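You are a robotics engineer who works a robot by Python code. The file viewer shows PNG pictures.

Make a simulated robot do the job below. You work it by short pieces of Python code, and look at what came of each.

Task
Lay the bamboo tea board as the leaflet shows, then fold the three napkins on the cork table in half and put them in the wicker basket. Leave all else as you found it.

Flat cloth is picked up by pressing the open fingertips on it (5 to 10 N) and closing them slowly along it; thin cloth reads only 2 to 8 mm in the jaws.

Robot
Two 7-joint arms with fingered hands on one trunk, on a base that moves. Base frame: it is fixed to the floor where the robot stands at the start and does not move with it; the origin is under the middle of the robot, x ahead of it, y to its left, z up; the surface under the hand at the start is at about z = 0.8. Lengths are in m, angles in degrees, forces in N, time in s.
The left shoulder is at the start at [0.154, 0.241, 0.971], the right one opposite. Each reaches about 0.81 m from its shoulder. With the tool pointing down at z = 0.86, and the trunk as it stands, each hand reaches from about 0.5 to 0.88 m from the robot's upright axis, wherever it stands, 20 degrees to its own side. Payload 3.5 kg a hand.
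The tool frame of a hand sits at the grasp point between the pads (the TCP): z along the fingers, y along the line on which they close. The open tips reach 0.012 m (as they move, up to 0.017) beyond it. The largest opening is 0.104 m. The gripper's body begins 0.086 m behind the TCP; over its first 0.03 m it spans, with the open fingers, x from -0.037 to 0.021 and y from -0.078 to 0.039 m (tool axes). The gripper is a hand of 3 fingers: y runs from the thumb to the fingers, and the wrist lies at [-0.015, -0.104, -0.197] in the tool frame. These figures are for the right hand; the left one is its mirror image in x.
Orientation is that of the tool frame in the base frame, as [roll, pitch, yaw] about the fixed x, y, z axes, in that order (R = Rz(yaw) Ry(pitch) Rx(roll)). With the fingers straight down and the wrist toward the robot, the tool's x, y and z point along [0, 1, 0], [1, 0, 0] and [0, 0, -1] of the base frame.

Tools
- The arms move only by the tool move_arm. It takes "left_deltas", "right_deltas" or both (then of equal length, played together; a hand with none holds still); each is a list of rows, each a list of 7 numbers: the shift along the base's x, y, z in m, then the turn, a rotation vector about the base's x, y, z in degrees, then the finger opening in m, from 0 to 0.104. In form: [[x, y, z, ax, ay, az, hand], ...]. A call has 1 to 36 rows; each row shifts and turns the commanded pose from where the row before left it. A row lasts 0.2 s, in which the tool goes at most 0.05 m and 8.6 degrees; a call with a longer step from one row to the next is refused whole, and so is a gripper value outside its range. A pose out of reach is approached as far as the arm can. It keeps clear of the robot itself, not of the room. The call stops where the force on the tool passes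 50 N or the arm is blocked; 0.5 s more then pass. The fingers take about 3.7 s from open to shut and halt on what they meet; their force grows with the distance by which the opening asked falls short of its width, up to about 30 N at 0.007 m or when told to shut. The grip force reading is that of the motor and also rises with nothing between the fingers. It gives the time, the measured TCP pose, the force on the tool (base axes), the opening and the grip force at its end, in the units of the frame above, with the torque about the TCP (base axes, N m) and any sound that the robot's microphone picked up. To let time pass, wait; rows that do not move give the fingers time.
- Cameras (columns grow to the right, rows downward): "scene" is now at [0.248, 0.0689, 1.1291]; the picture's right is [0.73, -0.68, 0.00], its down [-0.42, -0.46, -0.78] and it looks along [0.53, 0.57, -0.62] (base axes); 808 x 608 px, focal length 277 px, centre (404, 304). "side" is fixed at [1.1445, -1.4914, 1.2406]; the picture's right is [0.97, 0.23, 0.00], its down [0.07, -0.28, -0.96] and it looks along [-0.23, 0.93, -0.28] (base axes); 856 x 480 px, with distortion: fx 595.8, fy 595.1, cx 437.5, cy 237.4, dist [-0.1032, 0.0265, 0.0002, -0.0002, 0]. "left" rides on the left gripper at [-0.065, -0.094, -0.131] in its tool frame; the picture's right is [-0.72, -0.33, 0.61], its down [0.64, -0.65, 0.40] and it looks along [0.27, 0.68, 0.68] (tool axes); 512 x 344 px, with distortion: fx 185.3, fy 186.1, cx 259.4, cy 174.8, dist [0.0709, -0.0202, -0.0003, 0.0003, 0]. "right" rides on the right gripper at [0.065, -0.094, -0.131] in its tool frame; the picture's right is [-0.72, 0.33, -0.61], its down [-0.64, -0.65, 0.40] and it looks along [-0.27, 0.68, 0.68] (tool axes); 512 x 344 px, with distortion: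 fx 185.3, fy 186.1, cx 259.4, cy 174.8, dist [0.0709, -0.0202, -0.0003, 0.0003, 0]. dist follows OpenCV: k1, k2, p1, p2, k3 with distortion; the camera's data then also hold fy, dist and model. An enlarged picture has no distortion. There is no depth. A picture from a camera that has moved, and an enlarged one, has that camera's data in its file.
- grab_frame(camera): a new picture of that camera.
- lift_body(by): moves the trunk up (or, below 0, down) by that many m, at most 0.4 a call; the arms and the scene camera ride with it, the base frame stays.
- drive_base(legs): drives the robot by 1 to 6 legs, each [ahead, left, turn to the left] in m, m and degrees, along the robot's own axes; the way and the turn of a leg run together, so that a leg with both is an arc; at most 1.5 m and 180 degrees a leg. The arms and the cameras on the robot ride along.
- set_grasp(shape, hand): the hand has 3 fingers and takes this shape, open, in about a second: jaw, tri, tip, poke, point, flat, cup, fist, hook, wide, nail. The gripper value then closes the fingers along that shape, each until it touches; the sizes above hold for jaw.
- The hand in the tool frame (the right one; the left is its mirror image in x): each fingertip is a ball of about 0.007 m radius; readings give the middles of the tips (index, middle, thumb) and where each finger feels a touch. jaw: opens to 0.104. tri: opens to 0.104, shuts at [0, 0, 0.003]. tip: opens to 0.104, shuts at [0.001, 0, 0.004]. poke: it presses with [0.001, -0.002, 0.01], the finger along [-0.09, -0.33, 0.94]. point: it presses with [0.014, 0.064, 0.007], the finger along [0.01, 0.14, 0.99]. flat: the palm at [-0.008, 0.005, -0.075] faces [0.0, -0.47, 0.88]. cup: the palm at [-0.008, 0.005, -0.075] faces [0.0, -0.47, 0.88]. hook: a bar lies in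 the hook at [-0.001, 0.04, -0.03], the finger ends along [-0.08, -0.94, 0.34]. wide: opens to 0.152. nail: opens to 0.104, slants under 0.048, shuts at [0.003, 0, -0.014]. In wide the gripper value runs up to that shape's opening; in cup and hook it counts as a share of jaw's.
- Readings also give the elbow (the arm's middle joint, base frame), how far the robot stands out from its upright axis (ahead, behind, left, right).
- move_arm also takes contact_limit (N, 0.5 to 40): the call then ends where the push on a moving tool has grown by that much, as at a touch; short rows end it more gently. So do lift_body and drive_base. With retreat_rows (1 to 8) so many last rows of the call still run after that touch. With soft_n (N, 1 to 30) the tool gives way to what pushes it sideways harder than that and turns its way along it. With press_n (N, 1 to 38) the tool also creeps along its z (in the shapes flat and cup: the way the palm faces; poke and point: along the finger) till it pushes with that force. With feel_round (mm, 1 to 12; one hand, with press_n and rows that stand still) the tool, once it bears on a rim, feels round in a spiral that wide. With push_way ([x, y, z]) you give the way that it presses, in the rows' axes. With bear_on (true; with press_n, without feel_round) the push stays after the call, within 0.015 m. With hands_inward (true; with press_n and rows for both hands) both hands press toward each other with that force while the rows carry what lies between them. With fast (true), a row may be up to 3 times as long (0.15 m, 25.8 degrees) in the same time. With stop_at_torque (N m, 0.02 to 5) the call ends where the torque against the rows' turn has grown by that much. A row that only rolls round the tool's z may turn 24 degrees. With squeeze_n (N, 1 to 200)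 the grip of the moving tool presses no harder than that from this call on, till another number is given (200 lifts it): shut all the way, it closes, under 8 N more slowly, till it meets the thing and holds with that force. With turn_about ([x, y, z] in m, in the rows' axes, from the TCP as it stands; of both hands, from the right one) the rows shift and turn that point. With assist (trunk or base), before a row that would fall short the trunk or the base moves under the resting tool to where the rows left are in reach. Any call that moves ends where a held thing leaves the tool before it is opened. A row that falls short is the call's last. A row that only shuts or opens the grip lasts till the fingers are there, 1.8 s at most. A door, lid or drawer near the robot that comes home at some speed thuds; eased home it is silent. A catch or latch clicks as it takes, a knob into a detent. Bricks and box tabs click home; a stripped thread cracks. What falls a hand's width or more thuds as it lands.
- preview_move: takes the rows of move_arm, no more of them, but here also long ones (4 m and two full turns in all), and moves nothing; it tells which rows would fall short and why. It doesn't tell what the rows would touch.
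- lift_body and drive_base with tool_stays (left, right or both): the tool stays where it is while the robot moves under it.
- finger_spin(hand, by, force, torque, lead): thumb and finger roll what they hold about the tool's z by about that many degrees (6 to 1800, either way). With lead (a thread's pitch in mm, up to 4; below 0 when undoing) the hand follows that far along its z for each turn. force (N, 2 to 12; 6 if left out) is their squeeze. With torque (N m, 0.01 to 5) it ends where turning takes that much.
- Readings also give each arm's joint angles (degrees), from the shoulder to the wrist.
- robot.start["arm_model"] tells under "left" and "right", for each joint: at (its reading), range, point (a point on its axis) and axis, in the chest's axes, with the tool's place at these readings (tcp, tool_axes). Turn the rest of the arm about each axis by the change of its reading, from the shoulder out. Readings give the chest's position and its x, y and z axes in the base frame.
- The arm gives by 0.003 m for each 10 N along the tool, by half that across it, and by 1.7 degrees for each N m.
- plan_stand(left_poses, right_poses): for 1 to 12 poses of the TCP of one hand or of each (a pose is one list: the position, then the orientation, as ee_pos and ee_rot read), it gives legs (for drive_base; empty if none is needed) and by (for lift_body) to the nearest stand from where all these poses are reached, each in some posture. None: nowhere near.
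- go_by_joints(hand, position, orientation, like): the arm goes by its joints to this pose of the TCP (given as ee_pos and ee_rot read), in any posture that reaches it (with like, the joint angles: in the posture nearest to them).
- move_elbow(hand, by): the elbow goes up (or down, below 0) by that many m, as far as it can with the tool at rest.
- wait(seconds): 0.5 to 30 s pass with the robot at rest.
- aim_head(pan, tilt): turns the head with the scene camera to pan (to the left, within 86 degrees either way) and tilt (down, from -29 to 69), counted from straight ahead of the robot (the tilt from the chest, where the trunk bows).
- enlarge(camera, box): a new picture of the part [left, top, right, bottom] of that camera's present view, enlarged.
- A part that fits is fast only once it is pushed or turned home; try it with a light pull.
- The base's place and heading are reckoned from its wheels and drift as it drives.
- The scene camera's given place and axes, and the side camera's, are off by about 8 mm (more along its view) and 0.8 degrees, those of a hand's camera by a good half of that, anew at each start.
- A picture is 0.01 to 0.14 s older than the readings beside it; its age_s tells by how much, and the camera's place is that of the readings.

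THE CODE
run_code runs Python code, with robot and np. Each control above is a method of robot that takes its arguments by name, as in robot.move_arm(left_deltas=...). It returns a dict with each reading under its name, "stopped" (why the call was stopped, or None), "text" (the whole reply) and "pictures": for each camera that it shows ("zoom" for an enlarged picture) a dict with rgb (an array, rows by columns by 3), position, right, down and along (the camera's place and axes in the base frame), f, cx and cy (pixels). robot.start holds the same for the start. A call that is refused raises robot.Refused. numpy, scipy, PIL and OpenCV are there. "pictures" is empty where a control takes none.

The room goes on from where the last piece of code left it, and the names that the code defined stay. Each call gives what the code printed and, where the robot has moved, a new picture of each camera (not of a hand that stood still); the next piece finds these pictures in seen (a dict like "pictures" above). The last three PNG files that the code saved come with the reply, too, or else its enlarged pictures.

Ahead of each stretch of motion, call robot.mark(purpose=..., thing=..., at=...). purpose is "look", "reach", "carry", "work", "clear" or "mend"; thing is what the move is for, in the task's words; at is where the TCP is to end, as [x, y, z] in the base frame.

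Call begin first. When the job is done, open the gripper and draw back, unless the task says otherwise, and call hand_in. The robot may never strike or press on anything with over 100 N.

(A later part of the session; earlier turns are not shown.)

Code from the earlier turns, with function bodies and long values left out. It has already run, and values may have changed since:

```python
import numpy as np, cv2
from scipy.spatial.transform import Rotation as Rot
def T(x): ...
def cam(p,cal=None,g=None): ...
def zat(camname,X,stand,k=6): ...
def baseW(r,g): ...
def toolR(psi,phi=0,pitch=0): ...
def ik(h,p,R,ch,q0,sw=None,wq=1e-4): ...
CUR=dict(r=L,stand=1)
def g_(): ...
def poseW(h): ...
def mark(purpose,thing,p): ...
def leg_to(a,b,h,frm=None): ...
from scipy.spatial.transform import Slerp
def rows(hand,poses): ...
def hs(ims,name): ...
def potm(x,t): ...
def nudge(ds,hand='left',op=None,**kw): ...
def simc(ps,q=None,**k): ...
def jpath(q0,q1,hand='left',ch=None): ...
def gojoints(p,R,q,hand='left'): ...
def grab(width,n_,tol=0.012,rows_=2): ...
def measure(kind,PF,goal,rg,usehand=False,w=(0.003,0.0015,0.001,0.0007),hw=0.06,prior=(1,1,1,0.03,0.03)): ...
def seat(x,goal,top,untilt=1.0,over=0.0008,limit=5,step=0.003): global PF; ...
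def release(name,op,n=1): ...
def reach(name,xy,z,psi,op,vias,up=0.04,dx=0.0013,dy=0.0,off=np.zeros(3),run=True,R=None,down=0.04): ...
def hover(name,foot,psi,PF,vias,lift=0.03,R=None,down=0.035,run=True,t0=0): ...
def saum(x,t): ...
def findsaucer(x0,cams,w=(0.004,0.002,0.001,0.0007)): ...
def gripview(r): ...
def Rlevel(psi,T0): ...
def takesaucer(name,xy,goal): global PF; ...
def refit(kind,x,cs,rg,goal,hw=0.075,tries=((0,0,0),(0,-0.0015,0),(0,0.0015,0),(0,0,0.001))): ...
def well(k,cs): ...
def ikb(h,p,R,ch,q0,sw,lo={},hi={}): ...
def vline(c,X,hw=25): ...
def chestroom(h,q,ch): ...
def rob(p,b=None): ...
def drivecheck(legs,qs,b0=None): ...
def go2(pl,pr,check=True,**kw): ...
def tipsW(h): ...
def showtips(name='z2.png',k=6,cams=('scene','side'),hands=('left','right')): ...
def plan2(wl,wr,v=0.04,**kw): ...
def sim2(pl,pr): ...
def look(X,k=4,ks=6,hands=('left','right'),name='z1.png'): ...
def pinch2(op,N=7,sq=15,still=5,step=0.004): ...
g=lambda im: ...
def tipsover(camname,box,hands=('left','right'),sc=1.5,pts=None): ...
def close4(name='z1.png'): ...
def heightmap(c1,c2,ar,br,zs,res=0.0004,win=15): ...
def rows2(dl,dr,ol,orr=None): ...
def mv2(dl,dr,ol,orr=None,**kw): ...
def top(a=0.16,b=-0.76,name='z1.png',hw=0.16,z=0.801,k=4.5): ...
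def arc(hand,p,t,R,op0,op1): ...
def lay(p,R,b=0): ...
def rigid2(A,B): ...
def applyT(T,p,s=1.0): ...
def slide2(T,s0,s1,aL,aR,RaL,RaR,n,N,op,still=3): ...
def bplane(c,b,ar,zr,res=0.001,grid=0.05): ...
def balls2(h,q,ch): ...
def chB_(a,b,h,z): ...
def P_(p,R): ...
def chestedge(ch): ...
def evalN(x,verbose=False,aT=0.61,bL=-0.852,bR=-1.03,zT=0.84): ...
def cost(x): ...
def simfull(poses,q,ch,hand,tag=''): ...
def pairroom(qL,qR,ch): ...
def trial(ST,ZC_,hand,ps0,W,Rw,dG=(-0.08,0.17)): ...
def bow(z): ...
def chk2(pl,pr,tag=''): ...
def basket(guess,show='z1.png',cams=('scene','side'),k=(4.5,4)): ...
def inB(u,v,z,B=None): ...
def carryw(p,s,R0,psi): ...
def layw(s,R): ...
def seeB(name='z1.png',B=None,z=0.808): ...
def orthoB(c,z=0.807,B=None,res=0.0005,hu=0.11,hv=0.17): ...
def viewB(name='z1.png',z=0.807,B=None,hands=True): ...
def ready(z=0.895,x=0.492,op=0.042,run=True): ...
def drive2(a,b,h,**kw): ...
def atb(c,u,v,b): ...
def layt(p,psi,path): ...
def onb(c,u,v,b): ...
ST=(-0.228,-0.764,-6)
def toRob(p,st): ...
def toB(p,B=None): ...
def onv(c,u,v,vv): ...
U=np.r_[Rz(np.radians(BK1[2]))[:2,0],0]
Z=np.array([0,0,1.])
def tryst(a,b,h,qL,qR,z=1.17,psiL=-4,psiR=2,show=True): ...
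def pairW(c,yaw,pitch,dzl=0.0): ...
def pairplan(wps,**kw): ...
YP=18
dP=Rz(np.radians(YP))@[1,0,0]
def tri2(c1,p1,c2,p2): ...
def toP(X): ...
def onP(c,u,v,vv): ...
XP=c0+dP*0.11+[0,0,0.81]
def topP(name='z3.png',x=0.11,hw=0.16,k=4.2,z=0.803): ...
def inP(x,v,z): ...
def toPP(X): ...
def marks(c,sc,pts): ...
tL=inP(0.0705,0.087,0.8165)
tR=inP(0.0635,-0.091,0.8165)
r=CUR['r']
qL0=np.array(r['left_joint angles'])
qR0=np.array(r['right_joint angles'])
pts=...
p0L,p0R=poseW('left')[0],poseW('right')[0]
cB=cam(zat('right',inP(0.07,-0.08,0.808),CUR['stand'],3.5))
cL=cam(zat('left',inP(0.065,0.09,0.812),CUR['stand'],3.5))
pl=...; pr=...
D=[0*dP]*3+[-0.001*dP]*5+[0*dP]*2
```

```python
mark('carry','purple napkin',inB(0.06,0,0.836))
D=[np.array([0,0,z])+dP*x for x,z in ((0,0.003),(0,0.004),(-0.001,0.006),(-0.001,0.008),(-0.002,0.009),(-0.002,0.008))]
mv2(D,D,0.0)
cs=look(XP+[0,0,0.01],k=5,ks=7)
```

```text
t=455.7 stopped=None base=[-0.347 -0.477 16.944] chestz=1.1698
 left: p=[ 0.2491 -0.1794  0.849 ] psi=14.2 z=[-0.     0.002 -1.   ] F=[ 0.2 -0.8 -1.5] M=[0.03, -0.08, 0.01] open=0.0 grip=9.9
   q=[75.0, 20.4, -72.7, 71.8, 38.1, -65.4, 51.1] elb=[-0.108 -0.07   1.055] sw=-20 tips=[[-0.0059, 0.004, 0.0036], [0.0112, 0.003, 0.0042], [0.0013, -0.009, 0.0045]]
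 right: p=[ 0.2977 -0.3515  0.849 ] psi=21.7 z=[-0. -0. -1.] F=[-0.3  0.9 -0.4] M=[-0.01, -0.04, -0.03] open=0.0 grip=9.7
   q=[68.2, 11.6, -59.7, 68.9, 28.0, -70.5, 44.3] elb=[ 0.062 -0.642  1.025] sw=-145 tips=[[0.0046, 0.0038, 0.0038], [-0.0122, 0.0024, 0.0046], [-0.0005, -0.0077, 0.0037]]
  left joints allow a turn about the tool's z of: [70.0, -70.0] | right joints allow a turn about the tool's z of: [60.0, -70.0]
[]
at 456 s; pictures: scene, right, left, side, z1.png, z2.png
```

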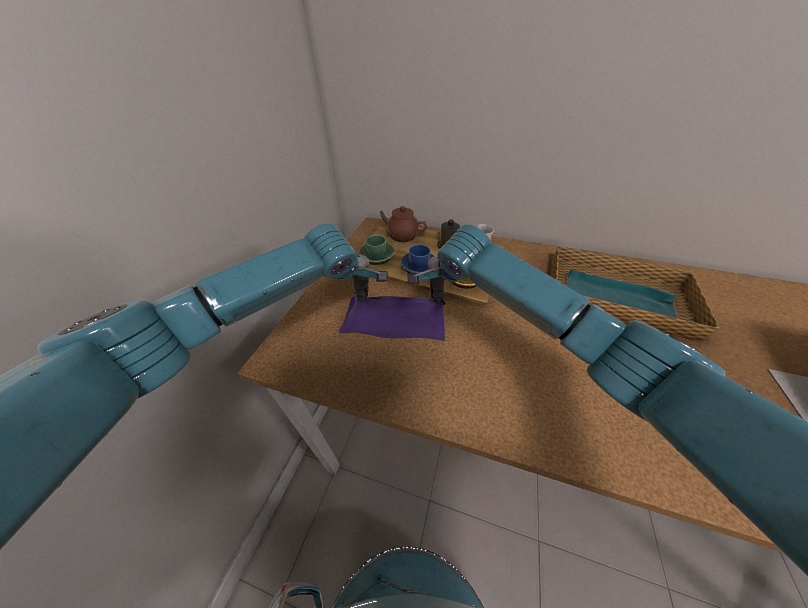

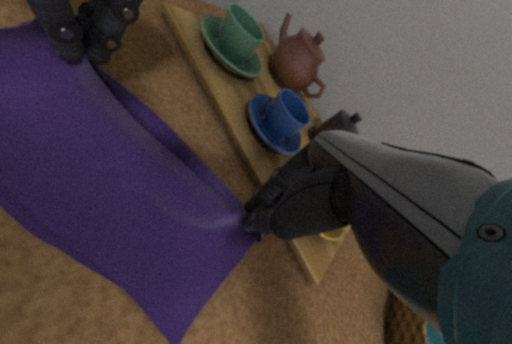

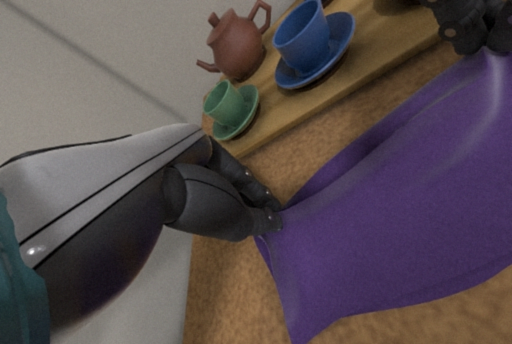

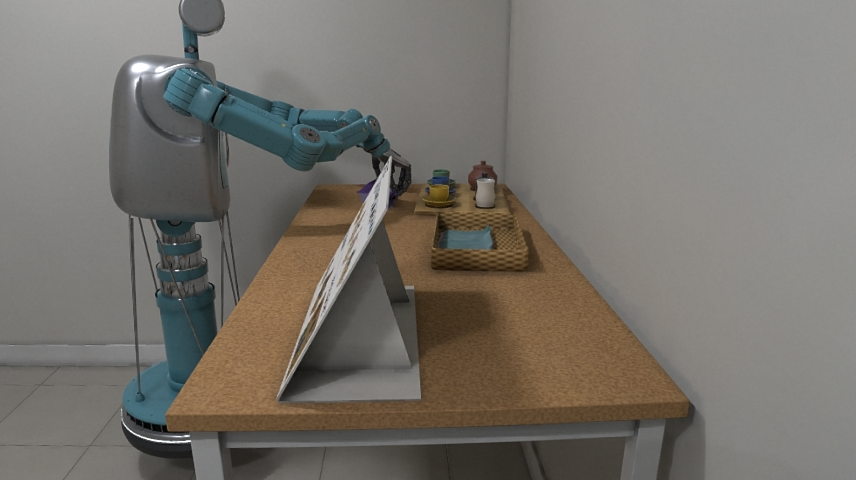

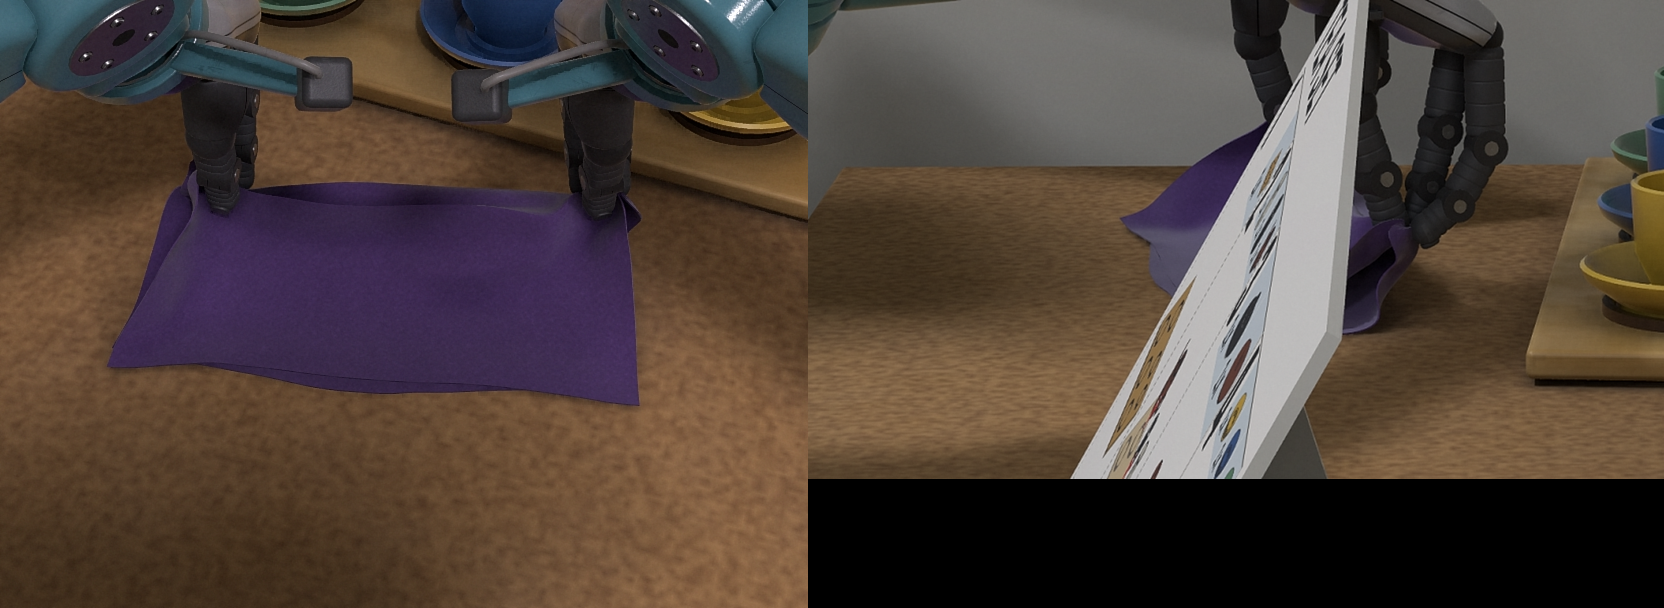

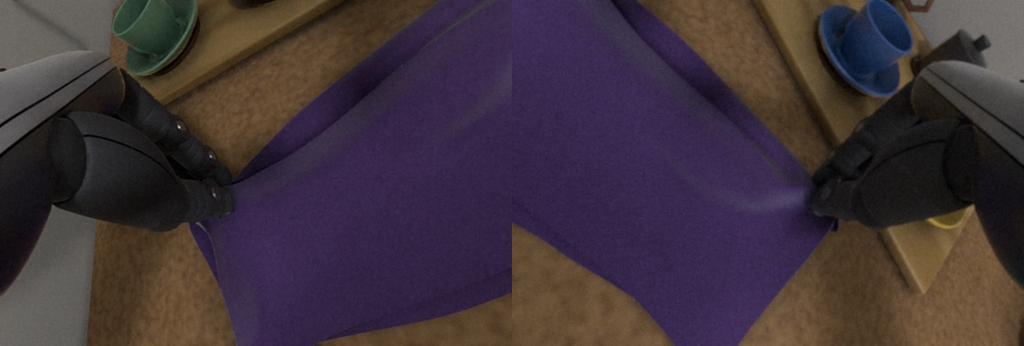

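```python
sp=0.092
pL,RL=poseW('left'); pR,RR_=poseW('right'); b=baseW(CUR['r'],g_())
tgt={h:rob(toRob(inB(-0.135,s*sp,0.965),ST)) for h,s in (('left',1),('right',-1))}
W={}
for h,s,p,R in (('left',1,pL,RL),('right',-1,pR,RR_)):
    t=tgt[h]; Rt=toolR(b[2]+0.4-4*s,0,22); Rh=Slerp([0,1],Rot.from_matrix([R,Rt]))(0.5).as_matrix()
    W[h]=[((p+t)/2+[0,0,0.006],Rh),(t,Rt)]; print(h,np.round(t,3))
pl,pr=plan2(W['left'],W['right'],v=0.02,blend=0.012,op=0.0); chk2(pl,pr)
print([round(float(np.linalg.norm(a[0]-b_[0])),4) for a,b_ in zip(pl,pr)])
mark('carry','purple napkin',inB(0.06,0,0.836))
go2(pl,pr)
r=CUR['r']; drivecheck([leg_to(*ST)],{'left':np.array(r['left_joint angles']),'right':np.array(r['right_joint angles'])})
cs=look((tgt['left']+tgt['right'])/2-[0,0,0.06],k=3.5,ks=6)
```

```text
left [ 0.173 -0.182  0.965]
right [ 0.228 -0.358  0.965]
 left q [ 73.  39. -70. 117.  18. -78.  69.] sw -18 err 0.0 leaf 0.766 chest 0.058 max b 0.066 elb z 1.055 q4 [ 74. 117.] q6 78
 right q [ 64.  21. -61. 110.   9. -86.  61.] sw -146 err 0.0 leaf 0.334 chest 0.038 max b -0.305 elb z 1.013 q4 [ 71. 110.] q6 86
  rows 9 between the arms 0.018
[0.1791, 0.1797, 0.1803, 0.181, 0.1816, 0.1824, 0.1831, 0.1838, 0.184]
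t=458.1 stopped=None base=[-0.347 -0.477 16.944] chestz=1.1702
 left: p=[ 0.173  -0.183   0.9649] psi=13.2 z=[ 0.366  0.088 -0.927] F=[ 0.3 -2.5 -0.7] M=[0.04, -0.1, 0.07] open=0.0 grip=10.1
   q=[72.9, 39.3, -70.7, 117.1, 17.9, -78.1, 69.6] elb=[-0.175  0.004  1.065] sw=-18 tips=[[-0.0059, 0.004, 0.0036], [0.0109, 0.0037, 0.0037], [0.0006, -0.0098, 0.0043]]
 right: p=[ 0.227  -0.3575  0.9652] psi=21.6 z=[ 0.351  0.139 -0.926] F=[-1.6  2.8 -0.6] M=[0.0, -0.11, -0.16] open=0.0 grip=9.6
   q=[64.4, 21.7, -61.2, 110.6, 8.6, -86.1, 60.7] elb=[ 0.057 -0.698  1.013] sw=-146 tips=[[0.0046, 0.0038, 0.0038], [-0.0122, 0.0024, 0.0046], [-0.0005, -0.0077, 0.0037]]
  left joints allow a turn about the tool's z of: [220.0, -50.0] | right joints allow a turn about the tool's z of: [80.0, -220.0]
end [-0.228 -0.764 -5.996] leaf room 0.153 axis amax -0.228 arms max b 0.05 max a 0.428
at 459 s; pictures: scene, right, left, side, z1.png, z2.png
```

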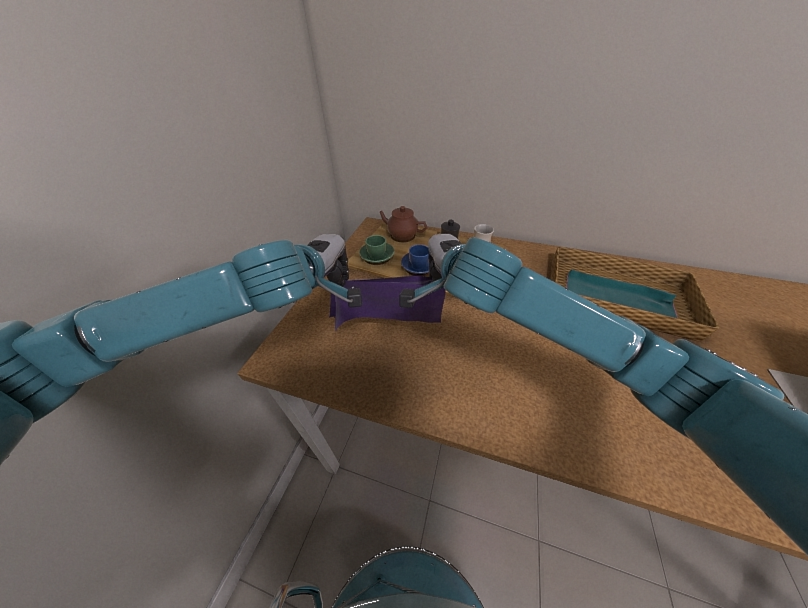

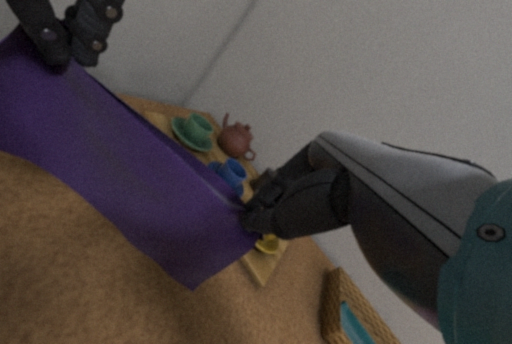

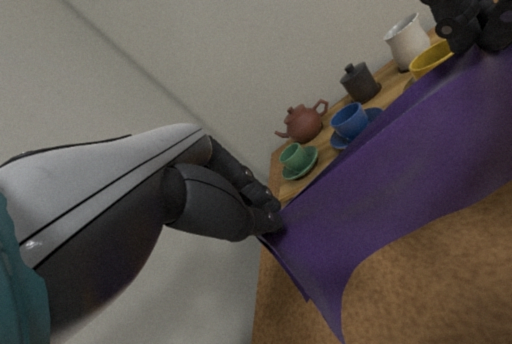

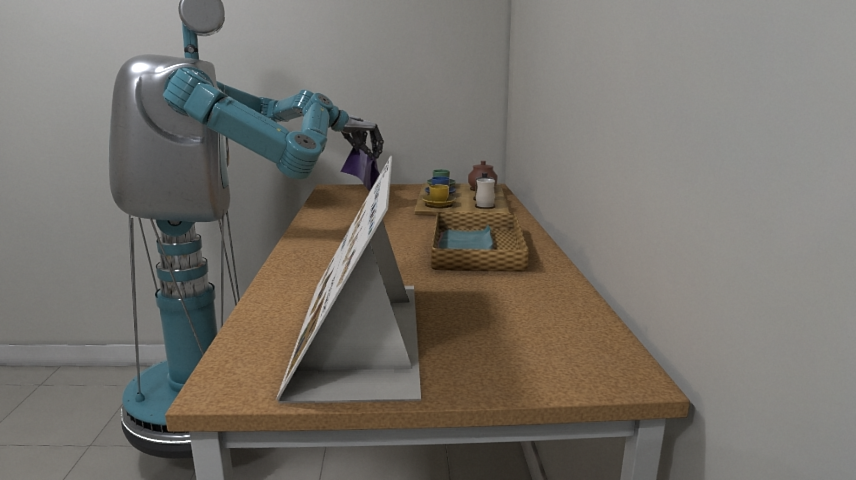

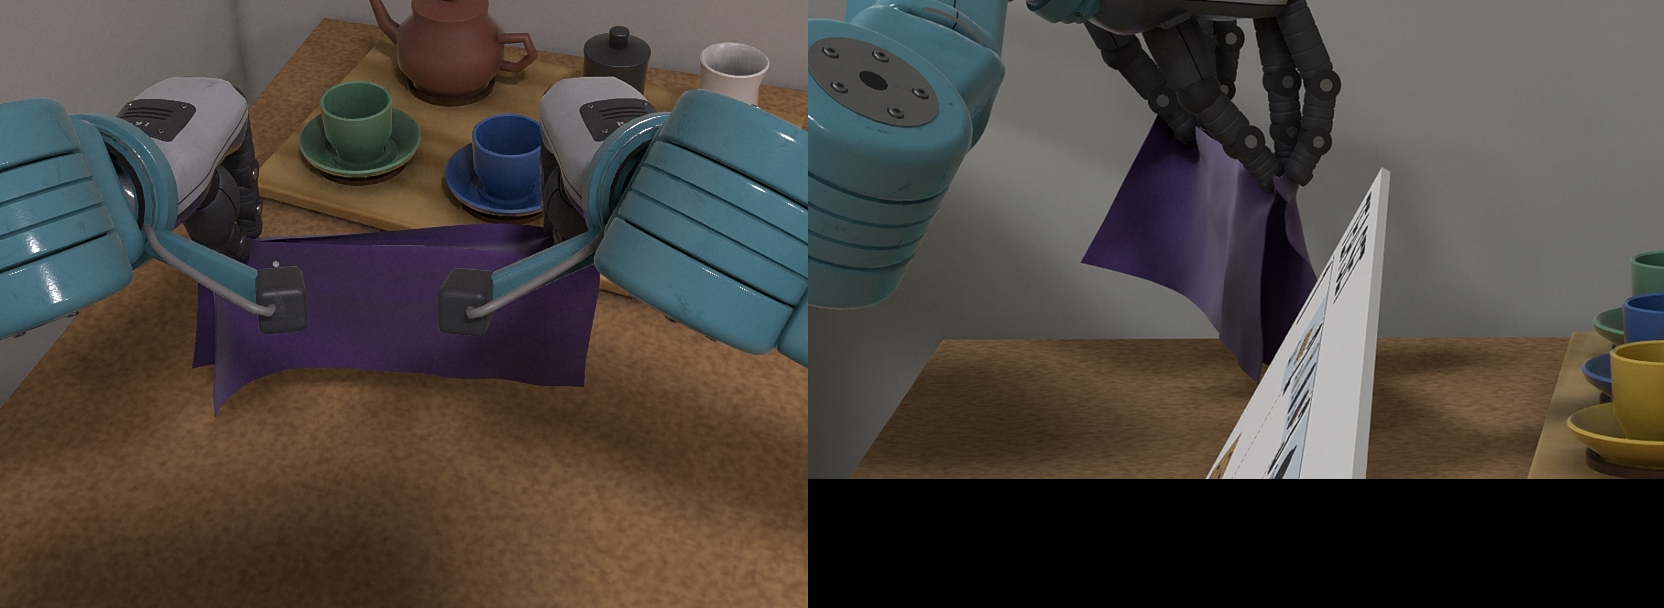

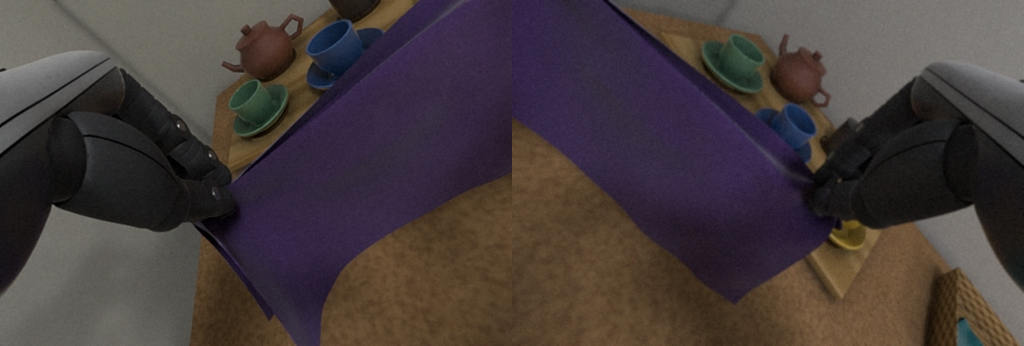

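```python
mark('carry','purple napkin',inB(0.06,0,0.836))
drive2(*ST)
cs=look(inB(-0.08,0,0.88),k=3.5,ks=4,hands=None)
print(np.round(toB(poseW('left')[0]),4),np.round(toB(poseW('right')[0]),4))
```

```text
[0.0913, -0.2991, -22.94] None
localize n 87 inl 84 med 0.1 span [0.625 1.25 ] base [-0.2291 -0.7633 -6.0179] change [ 0.0022 -0.0032 -0.0614]
t=461.3 stopped=None base=[-0.229 -0.763 -6.018] chestz=1.1702
 left: p=[ 0.3664 -0.6947  0.9645] psi=-9.6 z=[ 0.372 -0.059 -0.927] F=[-0.9 -2.2 -0.7] M=[0.0, -0.14, 0.09] open=0.0 grip=10.7
   q=[72.9, 39.3, -70.7, 117.0, 17.9, -78.1, 69.6] elb=[ 0.119 -0.388  1.065] sw=-18 tips=[[-0.0059, 0.004, 0.0036], [0.0106, 0.0033, 0.004], [0.0006, -0.0098, 0.0043]]
 right: p=[ 0.3489 -0.8765  0.9645] psi=-1.1 z=[ 0.376 -0.007 -0.927] F=[-0.8  2.4 -0.5] M=[-0.01, -0.12, -0.12] open=0.0 grip=10.0
   q=[64.4, 21.6, -61.2, 110.4, 8.7, -86.0, 60.6] elb=[ 0.061 -1.124  1.013] sw=-146 tips=[[0.0046, 0.0038, 0.0038], [-0.0122, 0.0024, 0.0046], [0.0001, -0.0077, 0.0043]]
[-0.1343  0.0926  0.9645] [-0.1339 -0.09    0.9645]
at 462 s; pictures: scene, right, left, side, z0.png, z1.png
```

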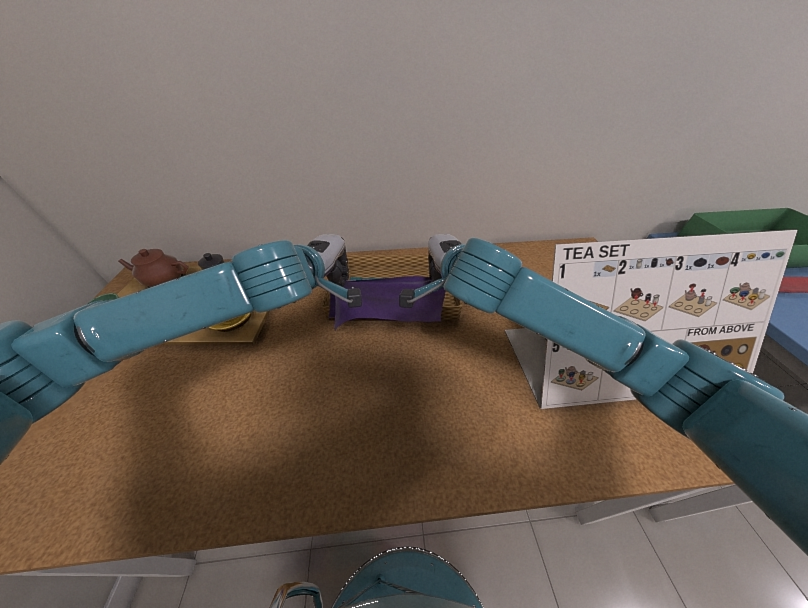

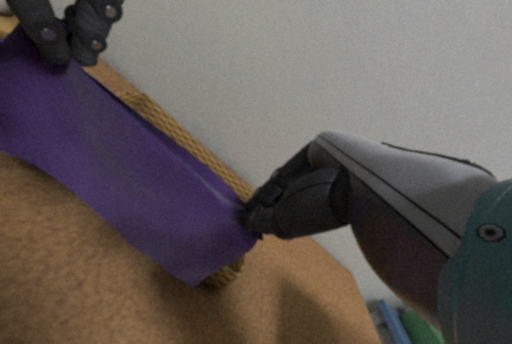

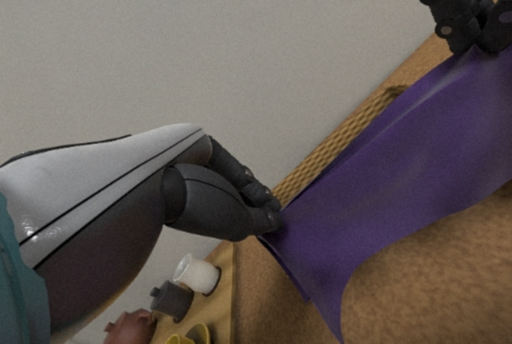

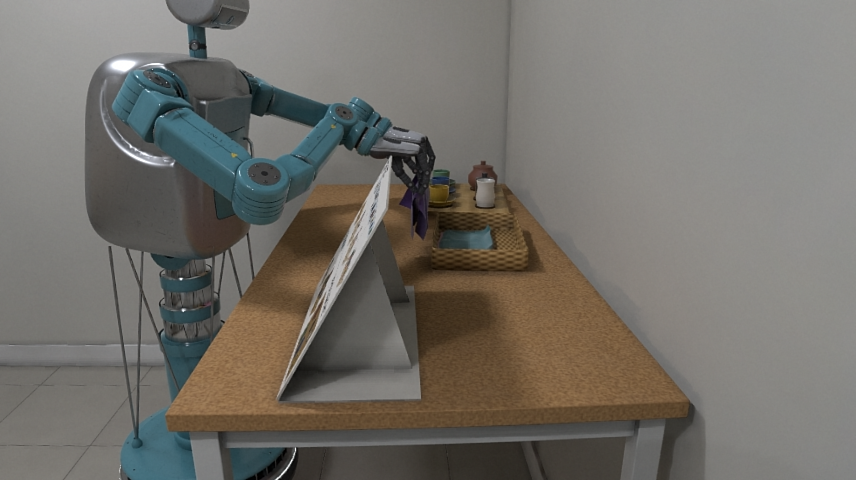

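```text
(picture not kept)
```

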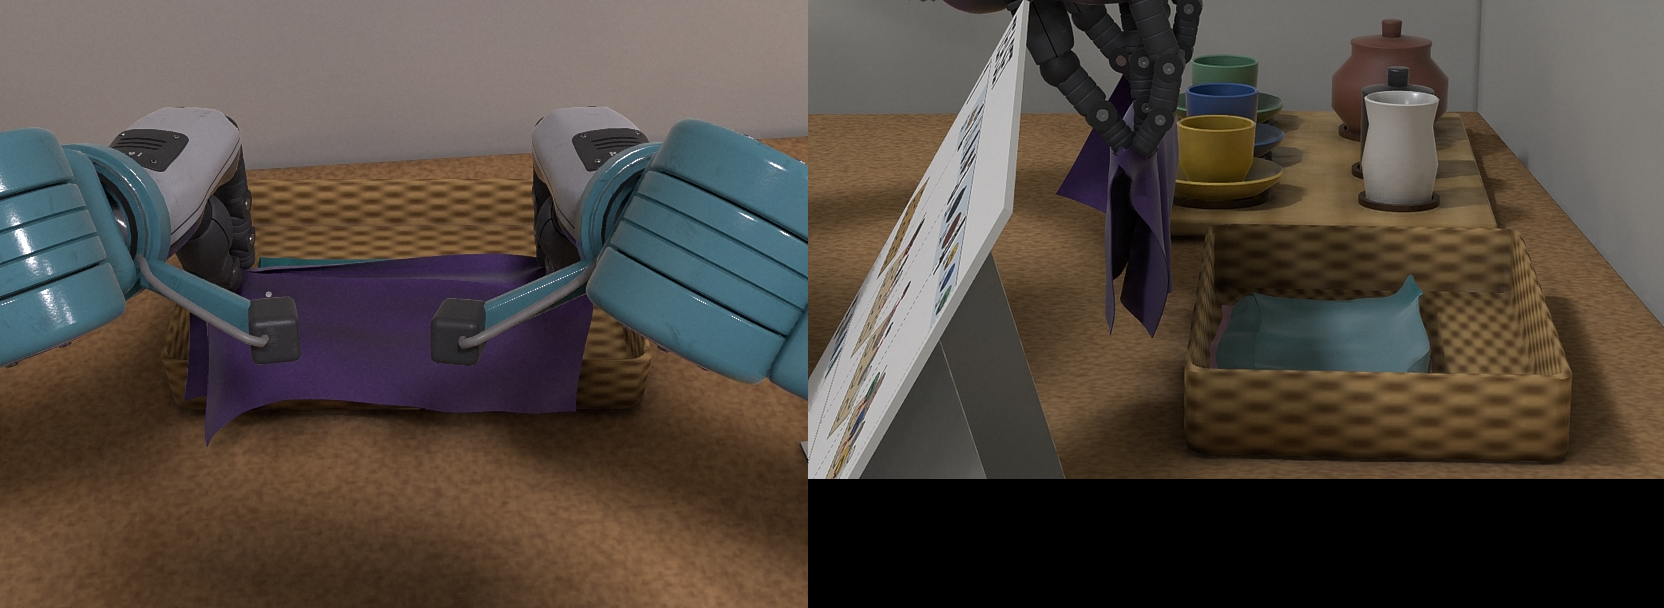

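```python
cA,cS=cs
for nm,a,b in (('near L',(207,446),(249,193)),('near R',(576,410),(304,333))):
    X,e=tri2(cA,a,cS,b); print(nm,np.round(toB(X),4),round(e,4))
print('far R',np.round(onv(cS,345,337,-0.115),4),'far mid',np.round(onv(cS,313,302,-0.03),4))
print('far L',[np.round(onv(cA,186,398,v),4) for v in (0.125,0.13,0.135)])
X=inB(-0.134,0,0.95)
a=zat('scene',X,CUR['stand'],6); b=zat('side',inB(-0.134,-0.09,0.92),-1,9); hs([g(a['rgb']),g(b['rgb'])],'z1.png')
close4('z2.png')
```

```text
near L [-0.1995  0.109   0.8819] 0.0004
near R [-0.1475 -0.1084  0.8529] 0.0007
far R [-0.1237 -0.115   0.8533] far mid [-0.1478 -0.03    0.8491]
far L [array([-0.17  ,  0.125 ,  0.8898]), array([-0.1579,  0.13  ,  0.8763]), array([-0.1457,  0.135 ,  0.8628])]
at 462 s; pictures: z1.png, z2.png
```

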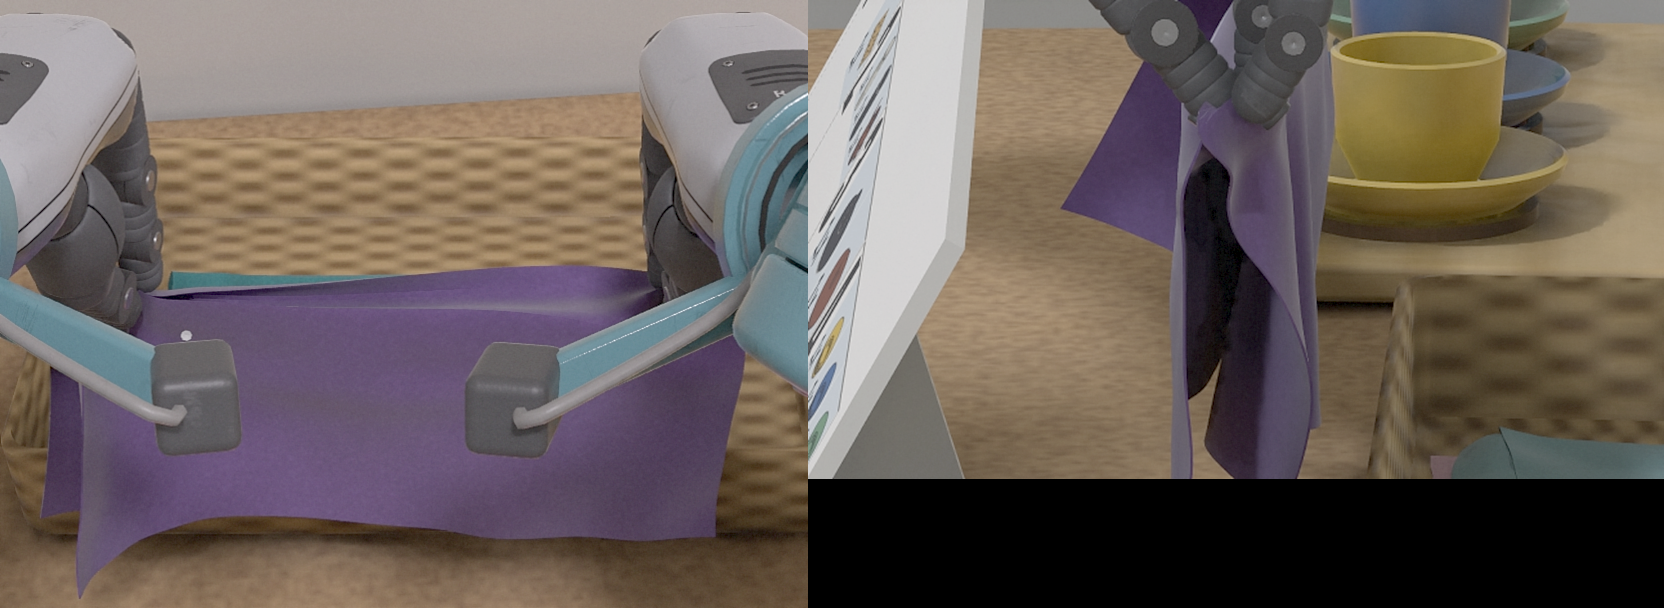

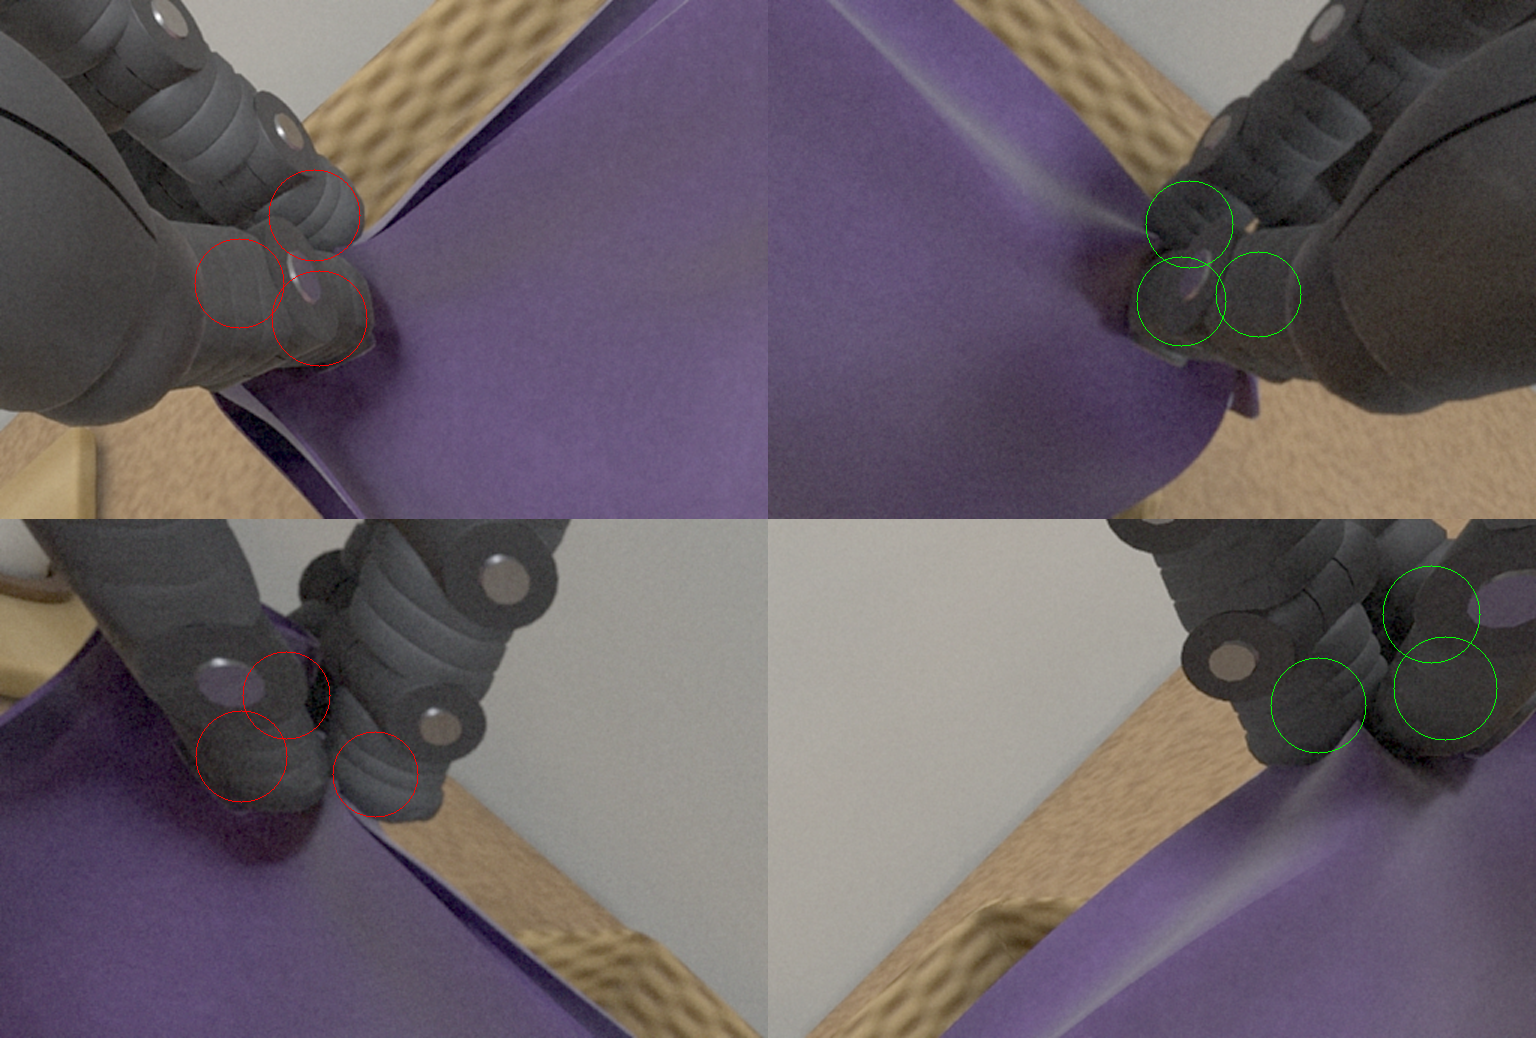

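```python
P=((-0.132,0.936,22),(-0.085,0.923,22),(-0.040,0.892,22),(-0.010,0.862,23),(0.026,0.850,25),(0.052,0.838,26))
WL=[(inB(u,0.0905-0.007,z),toolR(-9.6,0,pt)) for u,z,pt in P]; WR=[(inB(u,-0.0905-0.007,z),toolR(-1.6,0,pt)) for u,z,pt in P]
pl,pr=plan2(WL,WR,v=[0.018,0.016,0.014,0.012,0.010,0.008],blend=0.008,op=0.0); chk2(pl,pr)
t=robot.preview_move(left_deltas=rows('left',pl),right_deltas=rows('right',pr))['text']; print(t[:160])
mark('carry','purple napkin',inB(0.052,-0.007,0.838))
go2(pl,pr)
cs=look(inB(0,0,0.83),k=5,ks=6,hands=None)
viewB('z3.png',z=0.818)
```

```text
left q [ 72.  11. -75.  45.   8. -31.  66.] sw -19 err 0.0 leaf 0.28 chest 0.036 max b -0.327 elb z 1.035 q4 [ 45. 116.] q6 78
 right q [ 71.  -1. -64.  33.   0. -30.  62.] sw -147 err 0.0 leaf 0.041 chest 0.011 max b -0.788 elb z 1.003 q4 [ 33. 110.] q6 85
  rows 21 between the arms 0.026
every row is in reach
left fingertips at the last pose, as now bent (base frame): [[0.959, -0.102, 0.837], [0.957, -0.085, 0.836], [0.947, -0.096, 0.831]]
right
t=467.2 stopped=None base=[-0.229 -0.764 -6.018] chestz=1.1703
 left: p=[ 0.5505 -0.7222  0.8377] psi=-9.8 z=[ 0.433 -0.077 -0.898] F=[-1.  -0.8 -0.4] M=[-0.03, -0.12, 0.04] open=0.0 grip=10.4
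   q=[71.4, 11.2, -72.2, 45.0, 7.5, -30.9, 64.5] elb=[ 0.147 -0.529  1.035] sw=-21 tips=[[-0.0059, 0.004, 0.0036], [0.0106, 0.0033, 0.004], [0.0006, -0.0098, 0.0043]]
 right: p=[ 0.5329 -0.902   0.8381] psi=-1.4 z=[ 0.433 -0.015 -0.901] F=[-1.   1.7 -0.3] M=[-0.05, -0.09, -0.12] open=0.0 grip=9.7
   q=[70.5, -1.6, -62.0, 33.1, 0.0, -30.5, 59.8] elb=[ 0.097 -1.006  1.035] sw=-145 tips=[[0.0046, 0.0038, 0.0038], [-0.0122, 0.0024, 0.0046], [0.0001, -0.0077, 0.0043]]
  left joints allow a turn about the tool's z of: [20.0, -40.0] | right joints allow a turn about the tool's z of: [20.0, -20.0]
at 467 s; pictures: scene, right, left, side, z1.png, z3.png
```

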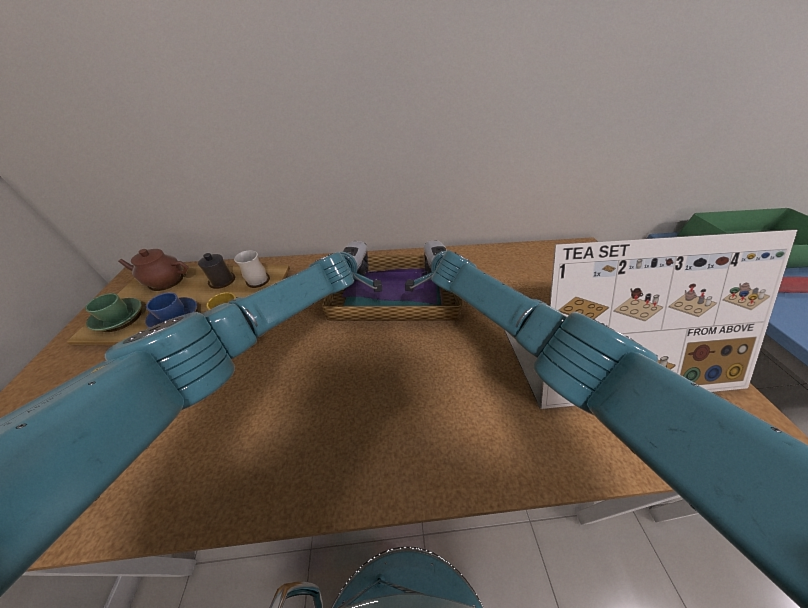

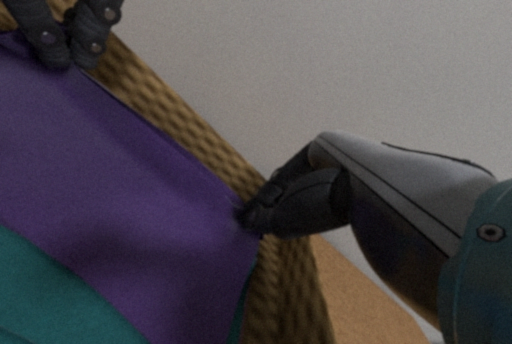

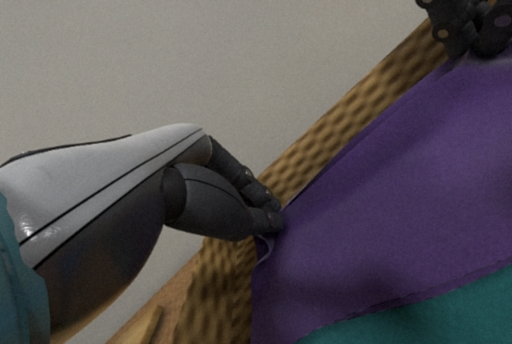

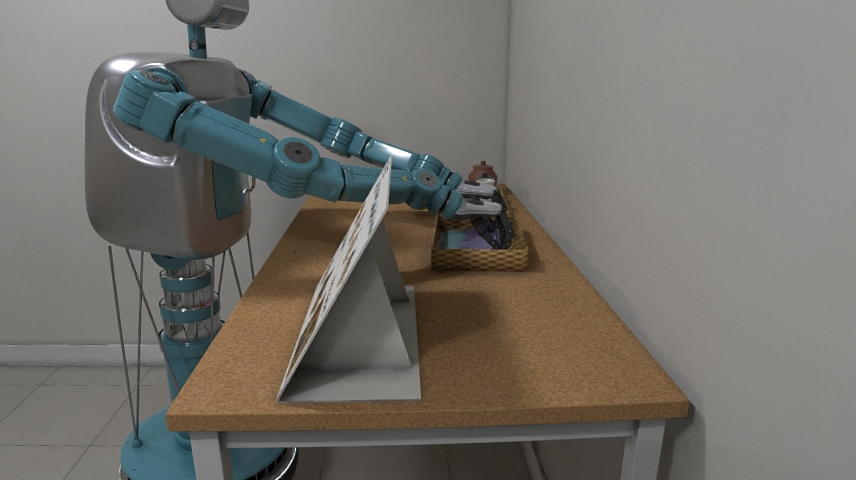

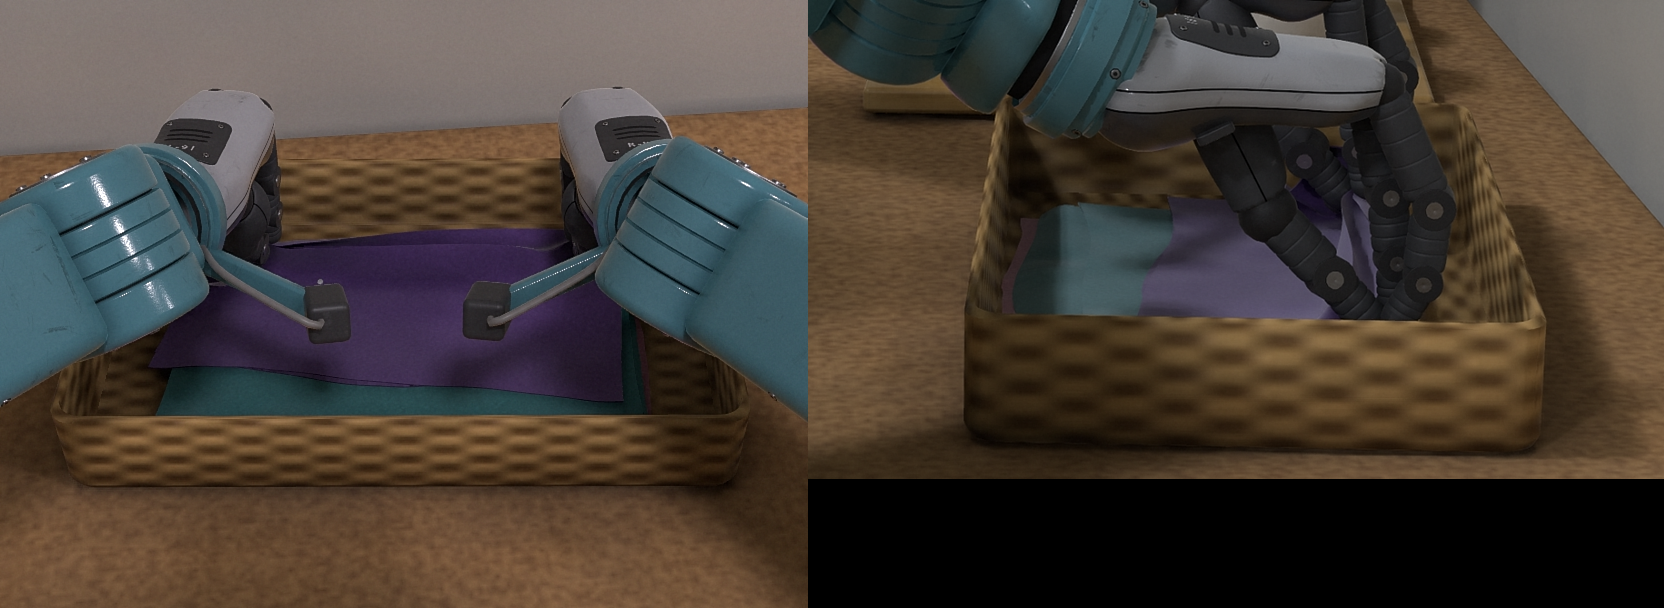

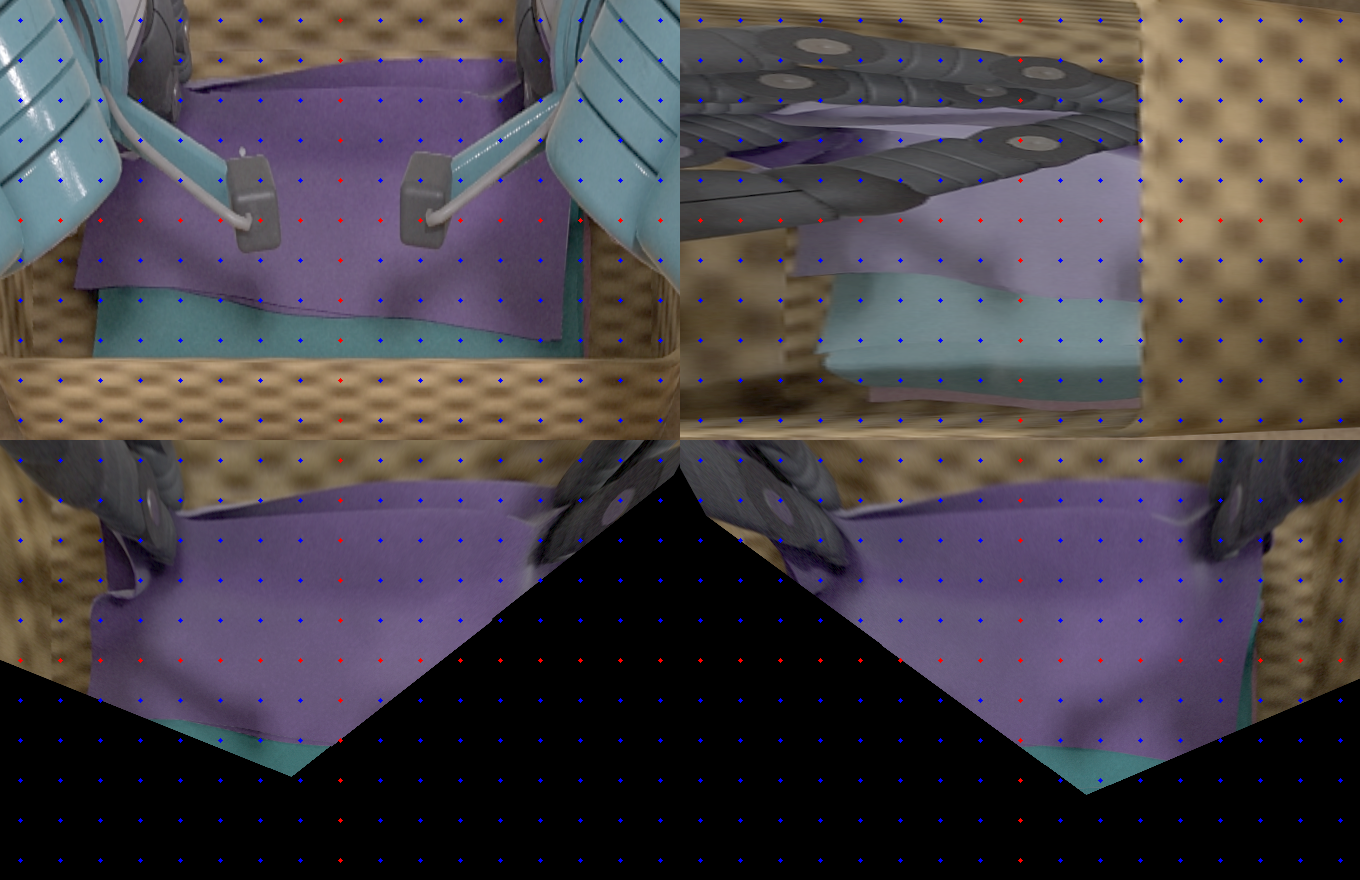

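```python
mark('clear','purple napkin',inB(0.056,-0.007,0.875))
D=[x*U+z*Z for x,z in ((0.001,-0.002),(0.001,0),(0.001,0.001),(0.001,0.002),(0,0.003),(0,0.006),(0,0.009),(0,0.010),(0,0.009))]
mv2(D,D,[0.008,0.014,0.020,0.026,0.03,0.032,0.032,0.032,0.032])
cs=look(inB(0,0,0.83),k=5,ks=6)
viewB('z3.png',z=0.818)
```

```text
t=470.1 stopped=None base=[-0.229 -0.764 -6.018] chestz=1.1707
 left: p=[ 0.5547 -0.7225  0.8757] psi=-9.8 z=[ 0.433 -0.077 -0.898] F=[-0.8  0.6 -0.3] M=[-0.06, -0.13, -0.03] open=0.0325 grip=0.0
   q=[75.5, 13.7, -74.6, 50.2, 13.7, -35.1, 62.4] elb=[ 0.154 -0.517  1.055] sw=-18 tips=[[-0.0064, 0.0227, 0.0041], [0.011, 0.0235, 0.0035], [0.0003, -0.0244, 0.0029]]
 right: p=[ 0.5373 -0.9022  0.8757] psi=-1.4 z=[ 0.433 -0.015 -0.901] F=[-0.6  0.5 -0.3] M=[-0.03, -0.05, -0.11] open=0.03 grip=0.1
   q=[75.4, 2.2, -70.3, 39.9, 9.5, -35.8, 60.8] elb=[ 0.105 -1.025  1.055] sw=-155 tips=[[0.0064, 0.0229, 0.0038], [-0.0111, 0.0224, 0.0039], [0.0, -0.0238, 0.003]]
  left joints allow a turn about the tool's z of: [20.0, -50.0] | right joints allow a turn about the tool's z of: [30.0, -20.0]
[]
at 470 s; pictures: scene, right, left, side, z1.png, z2.png, z3.png
```

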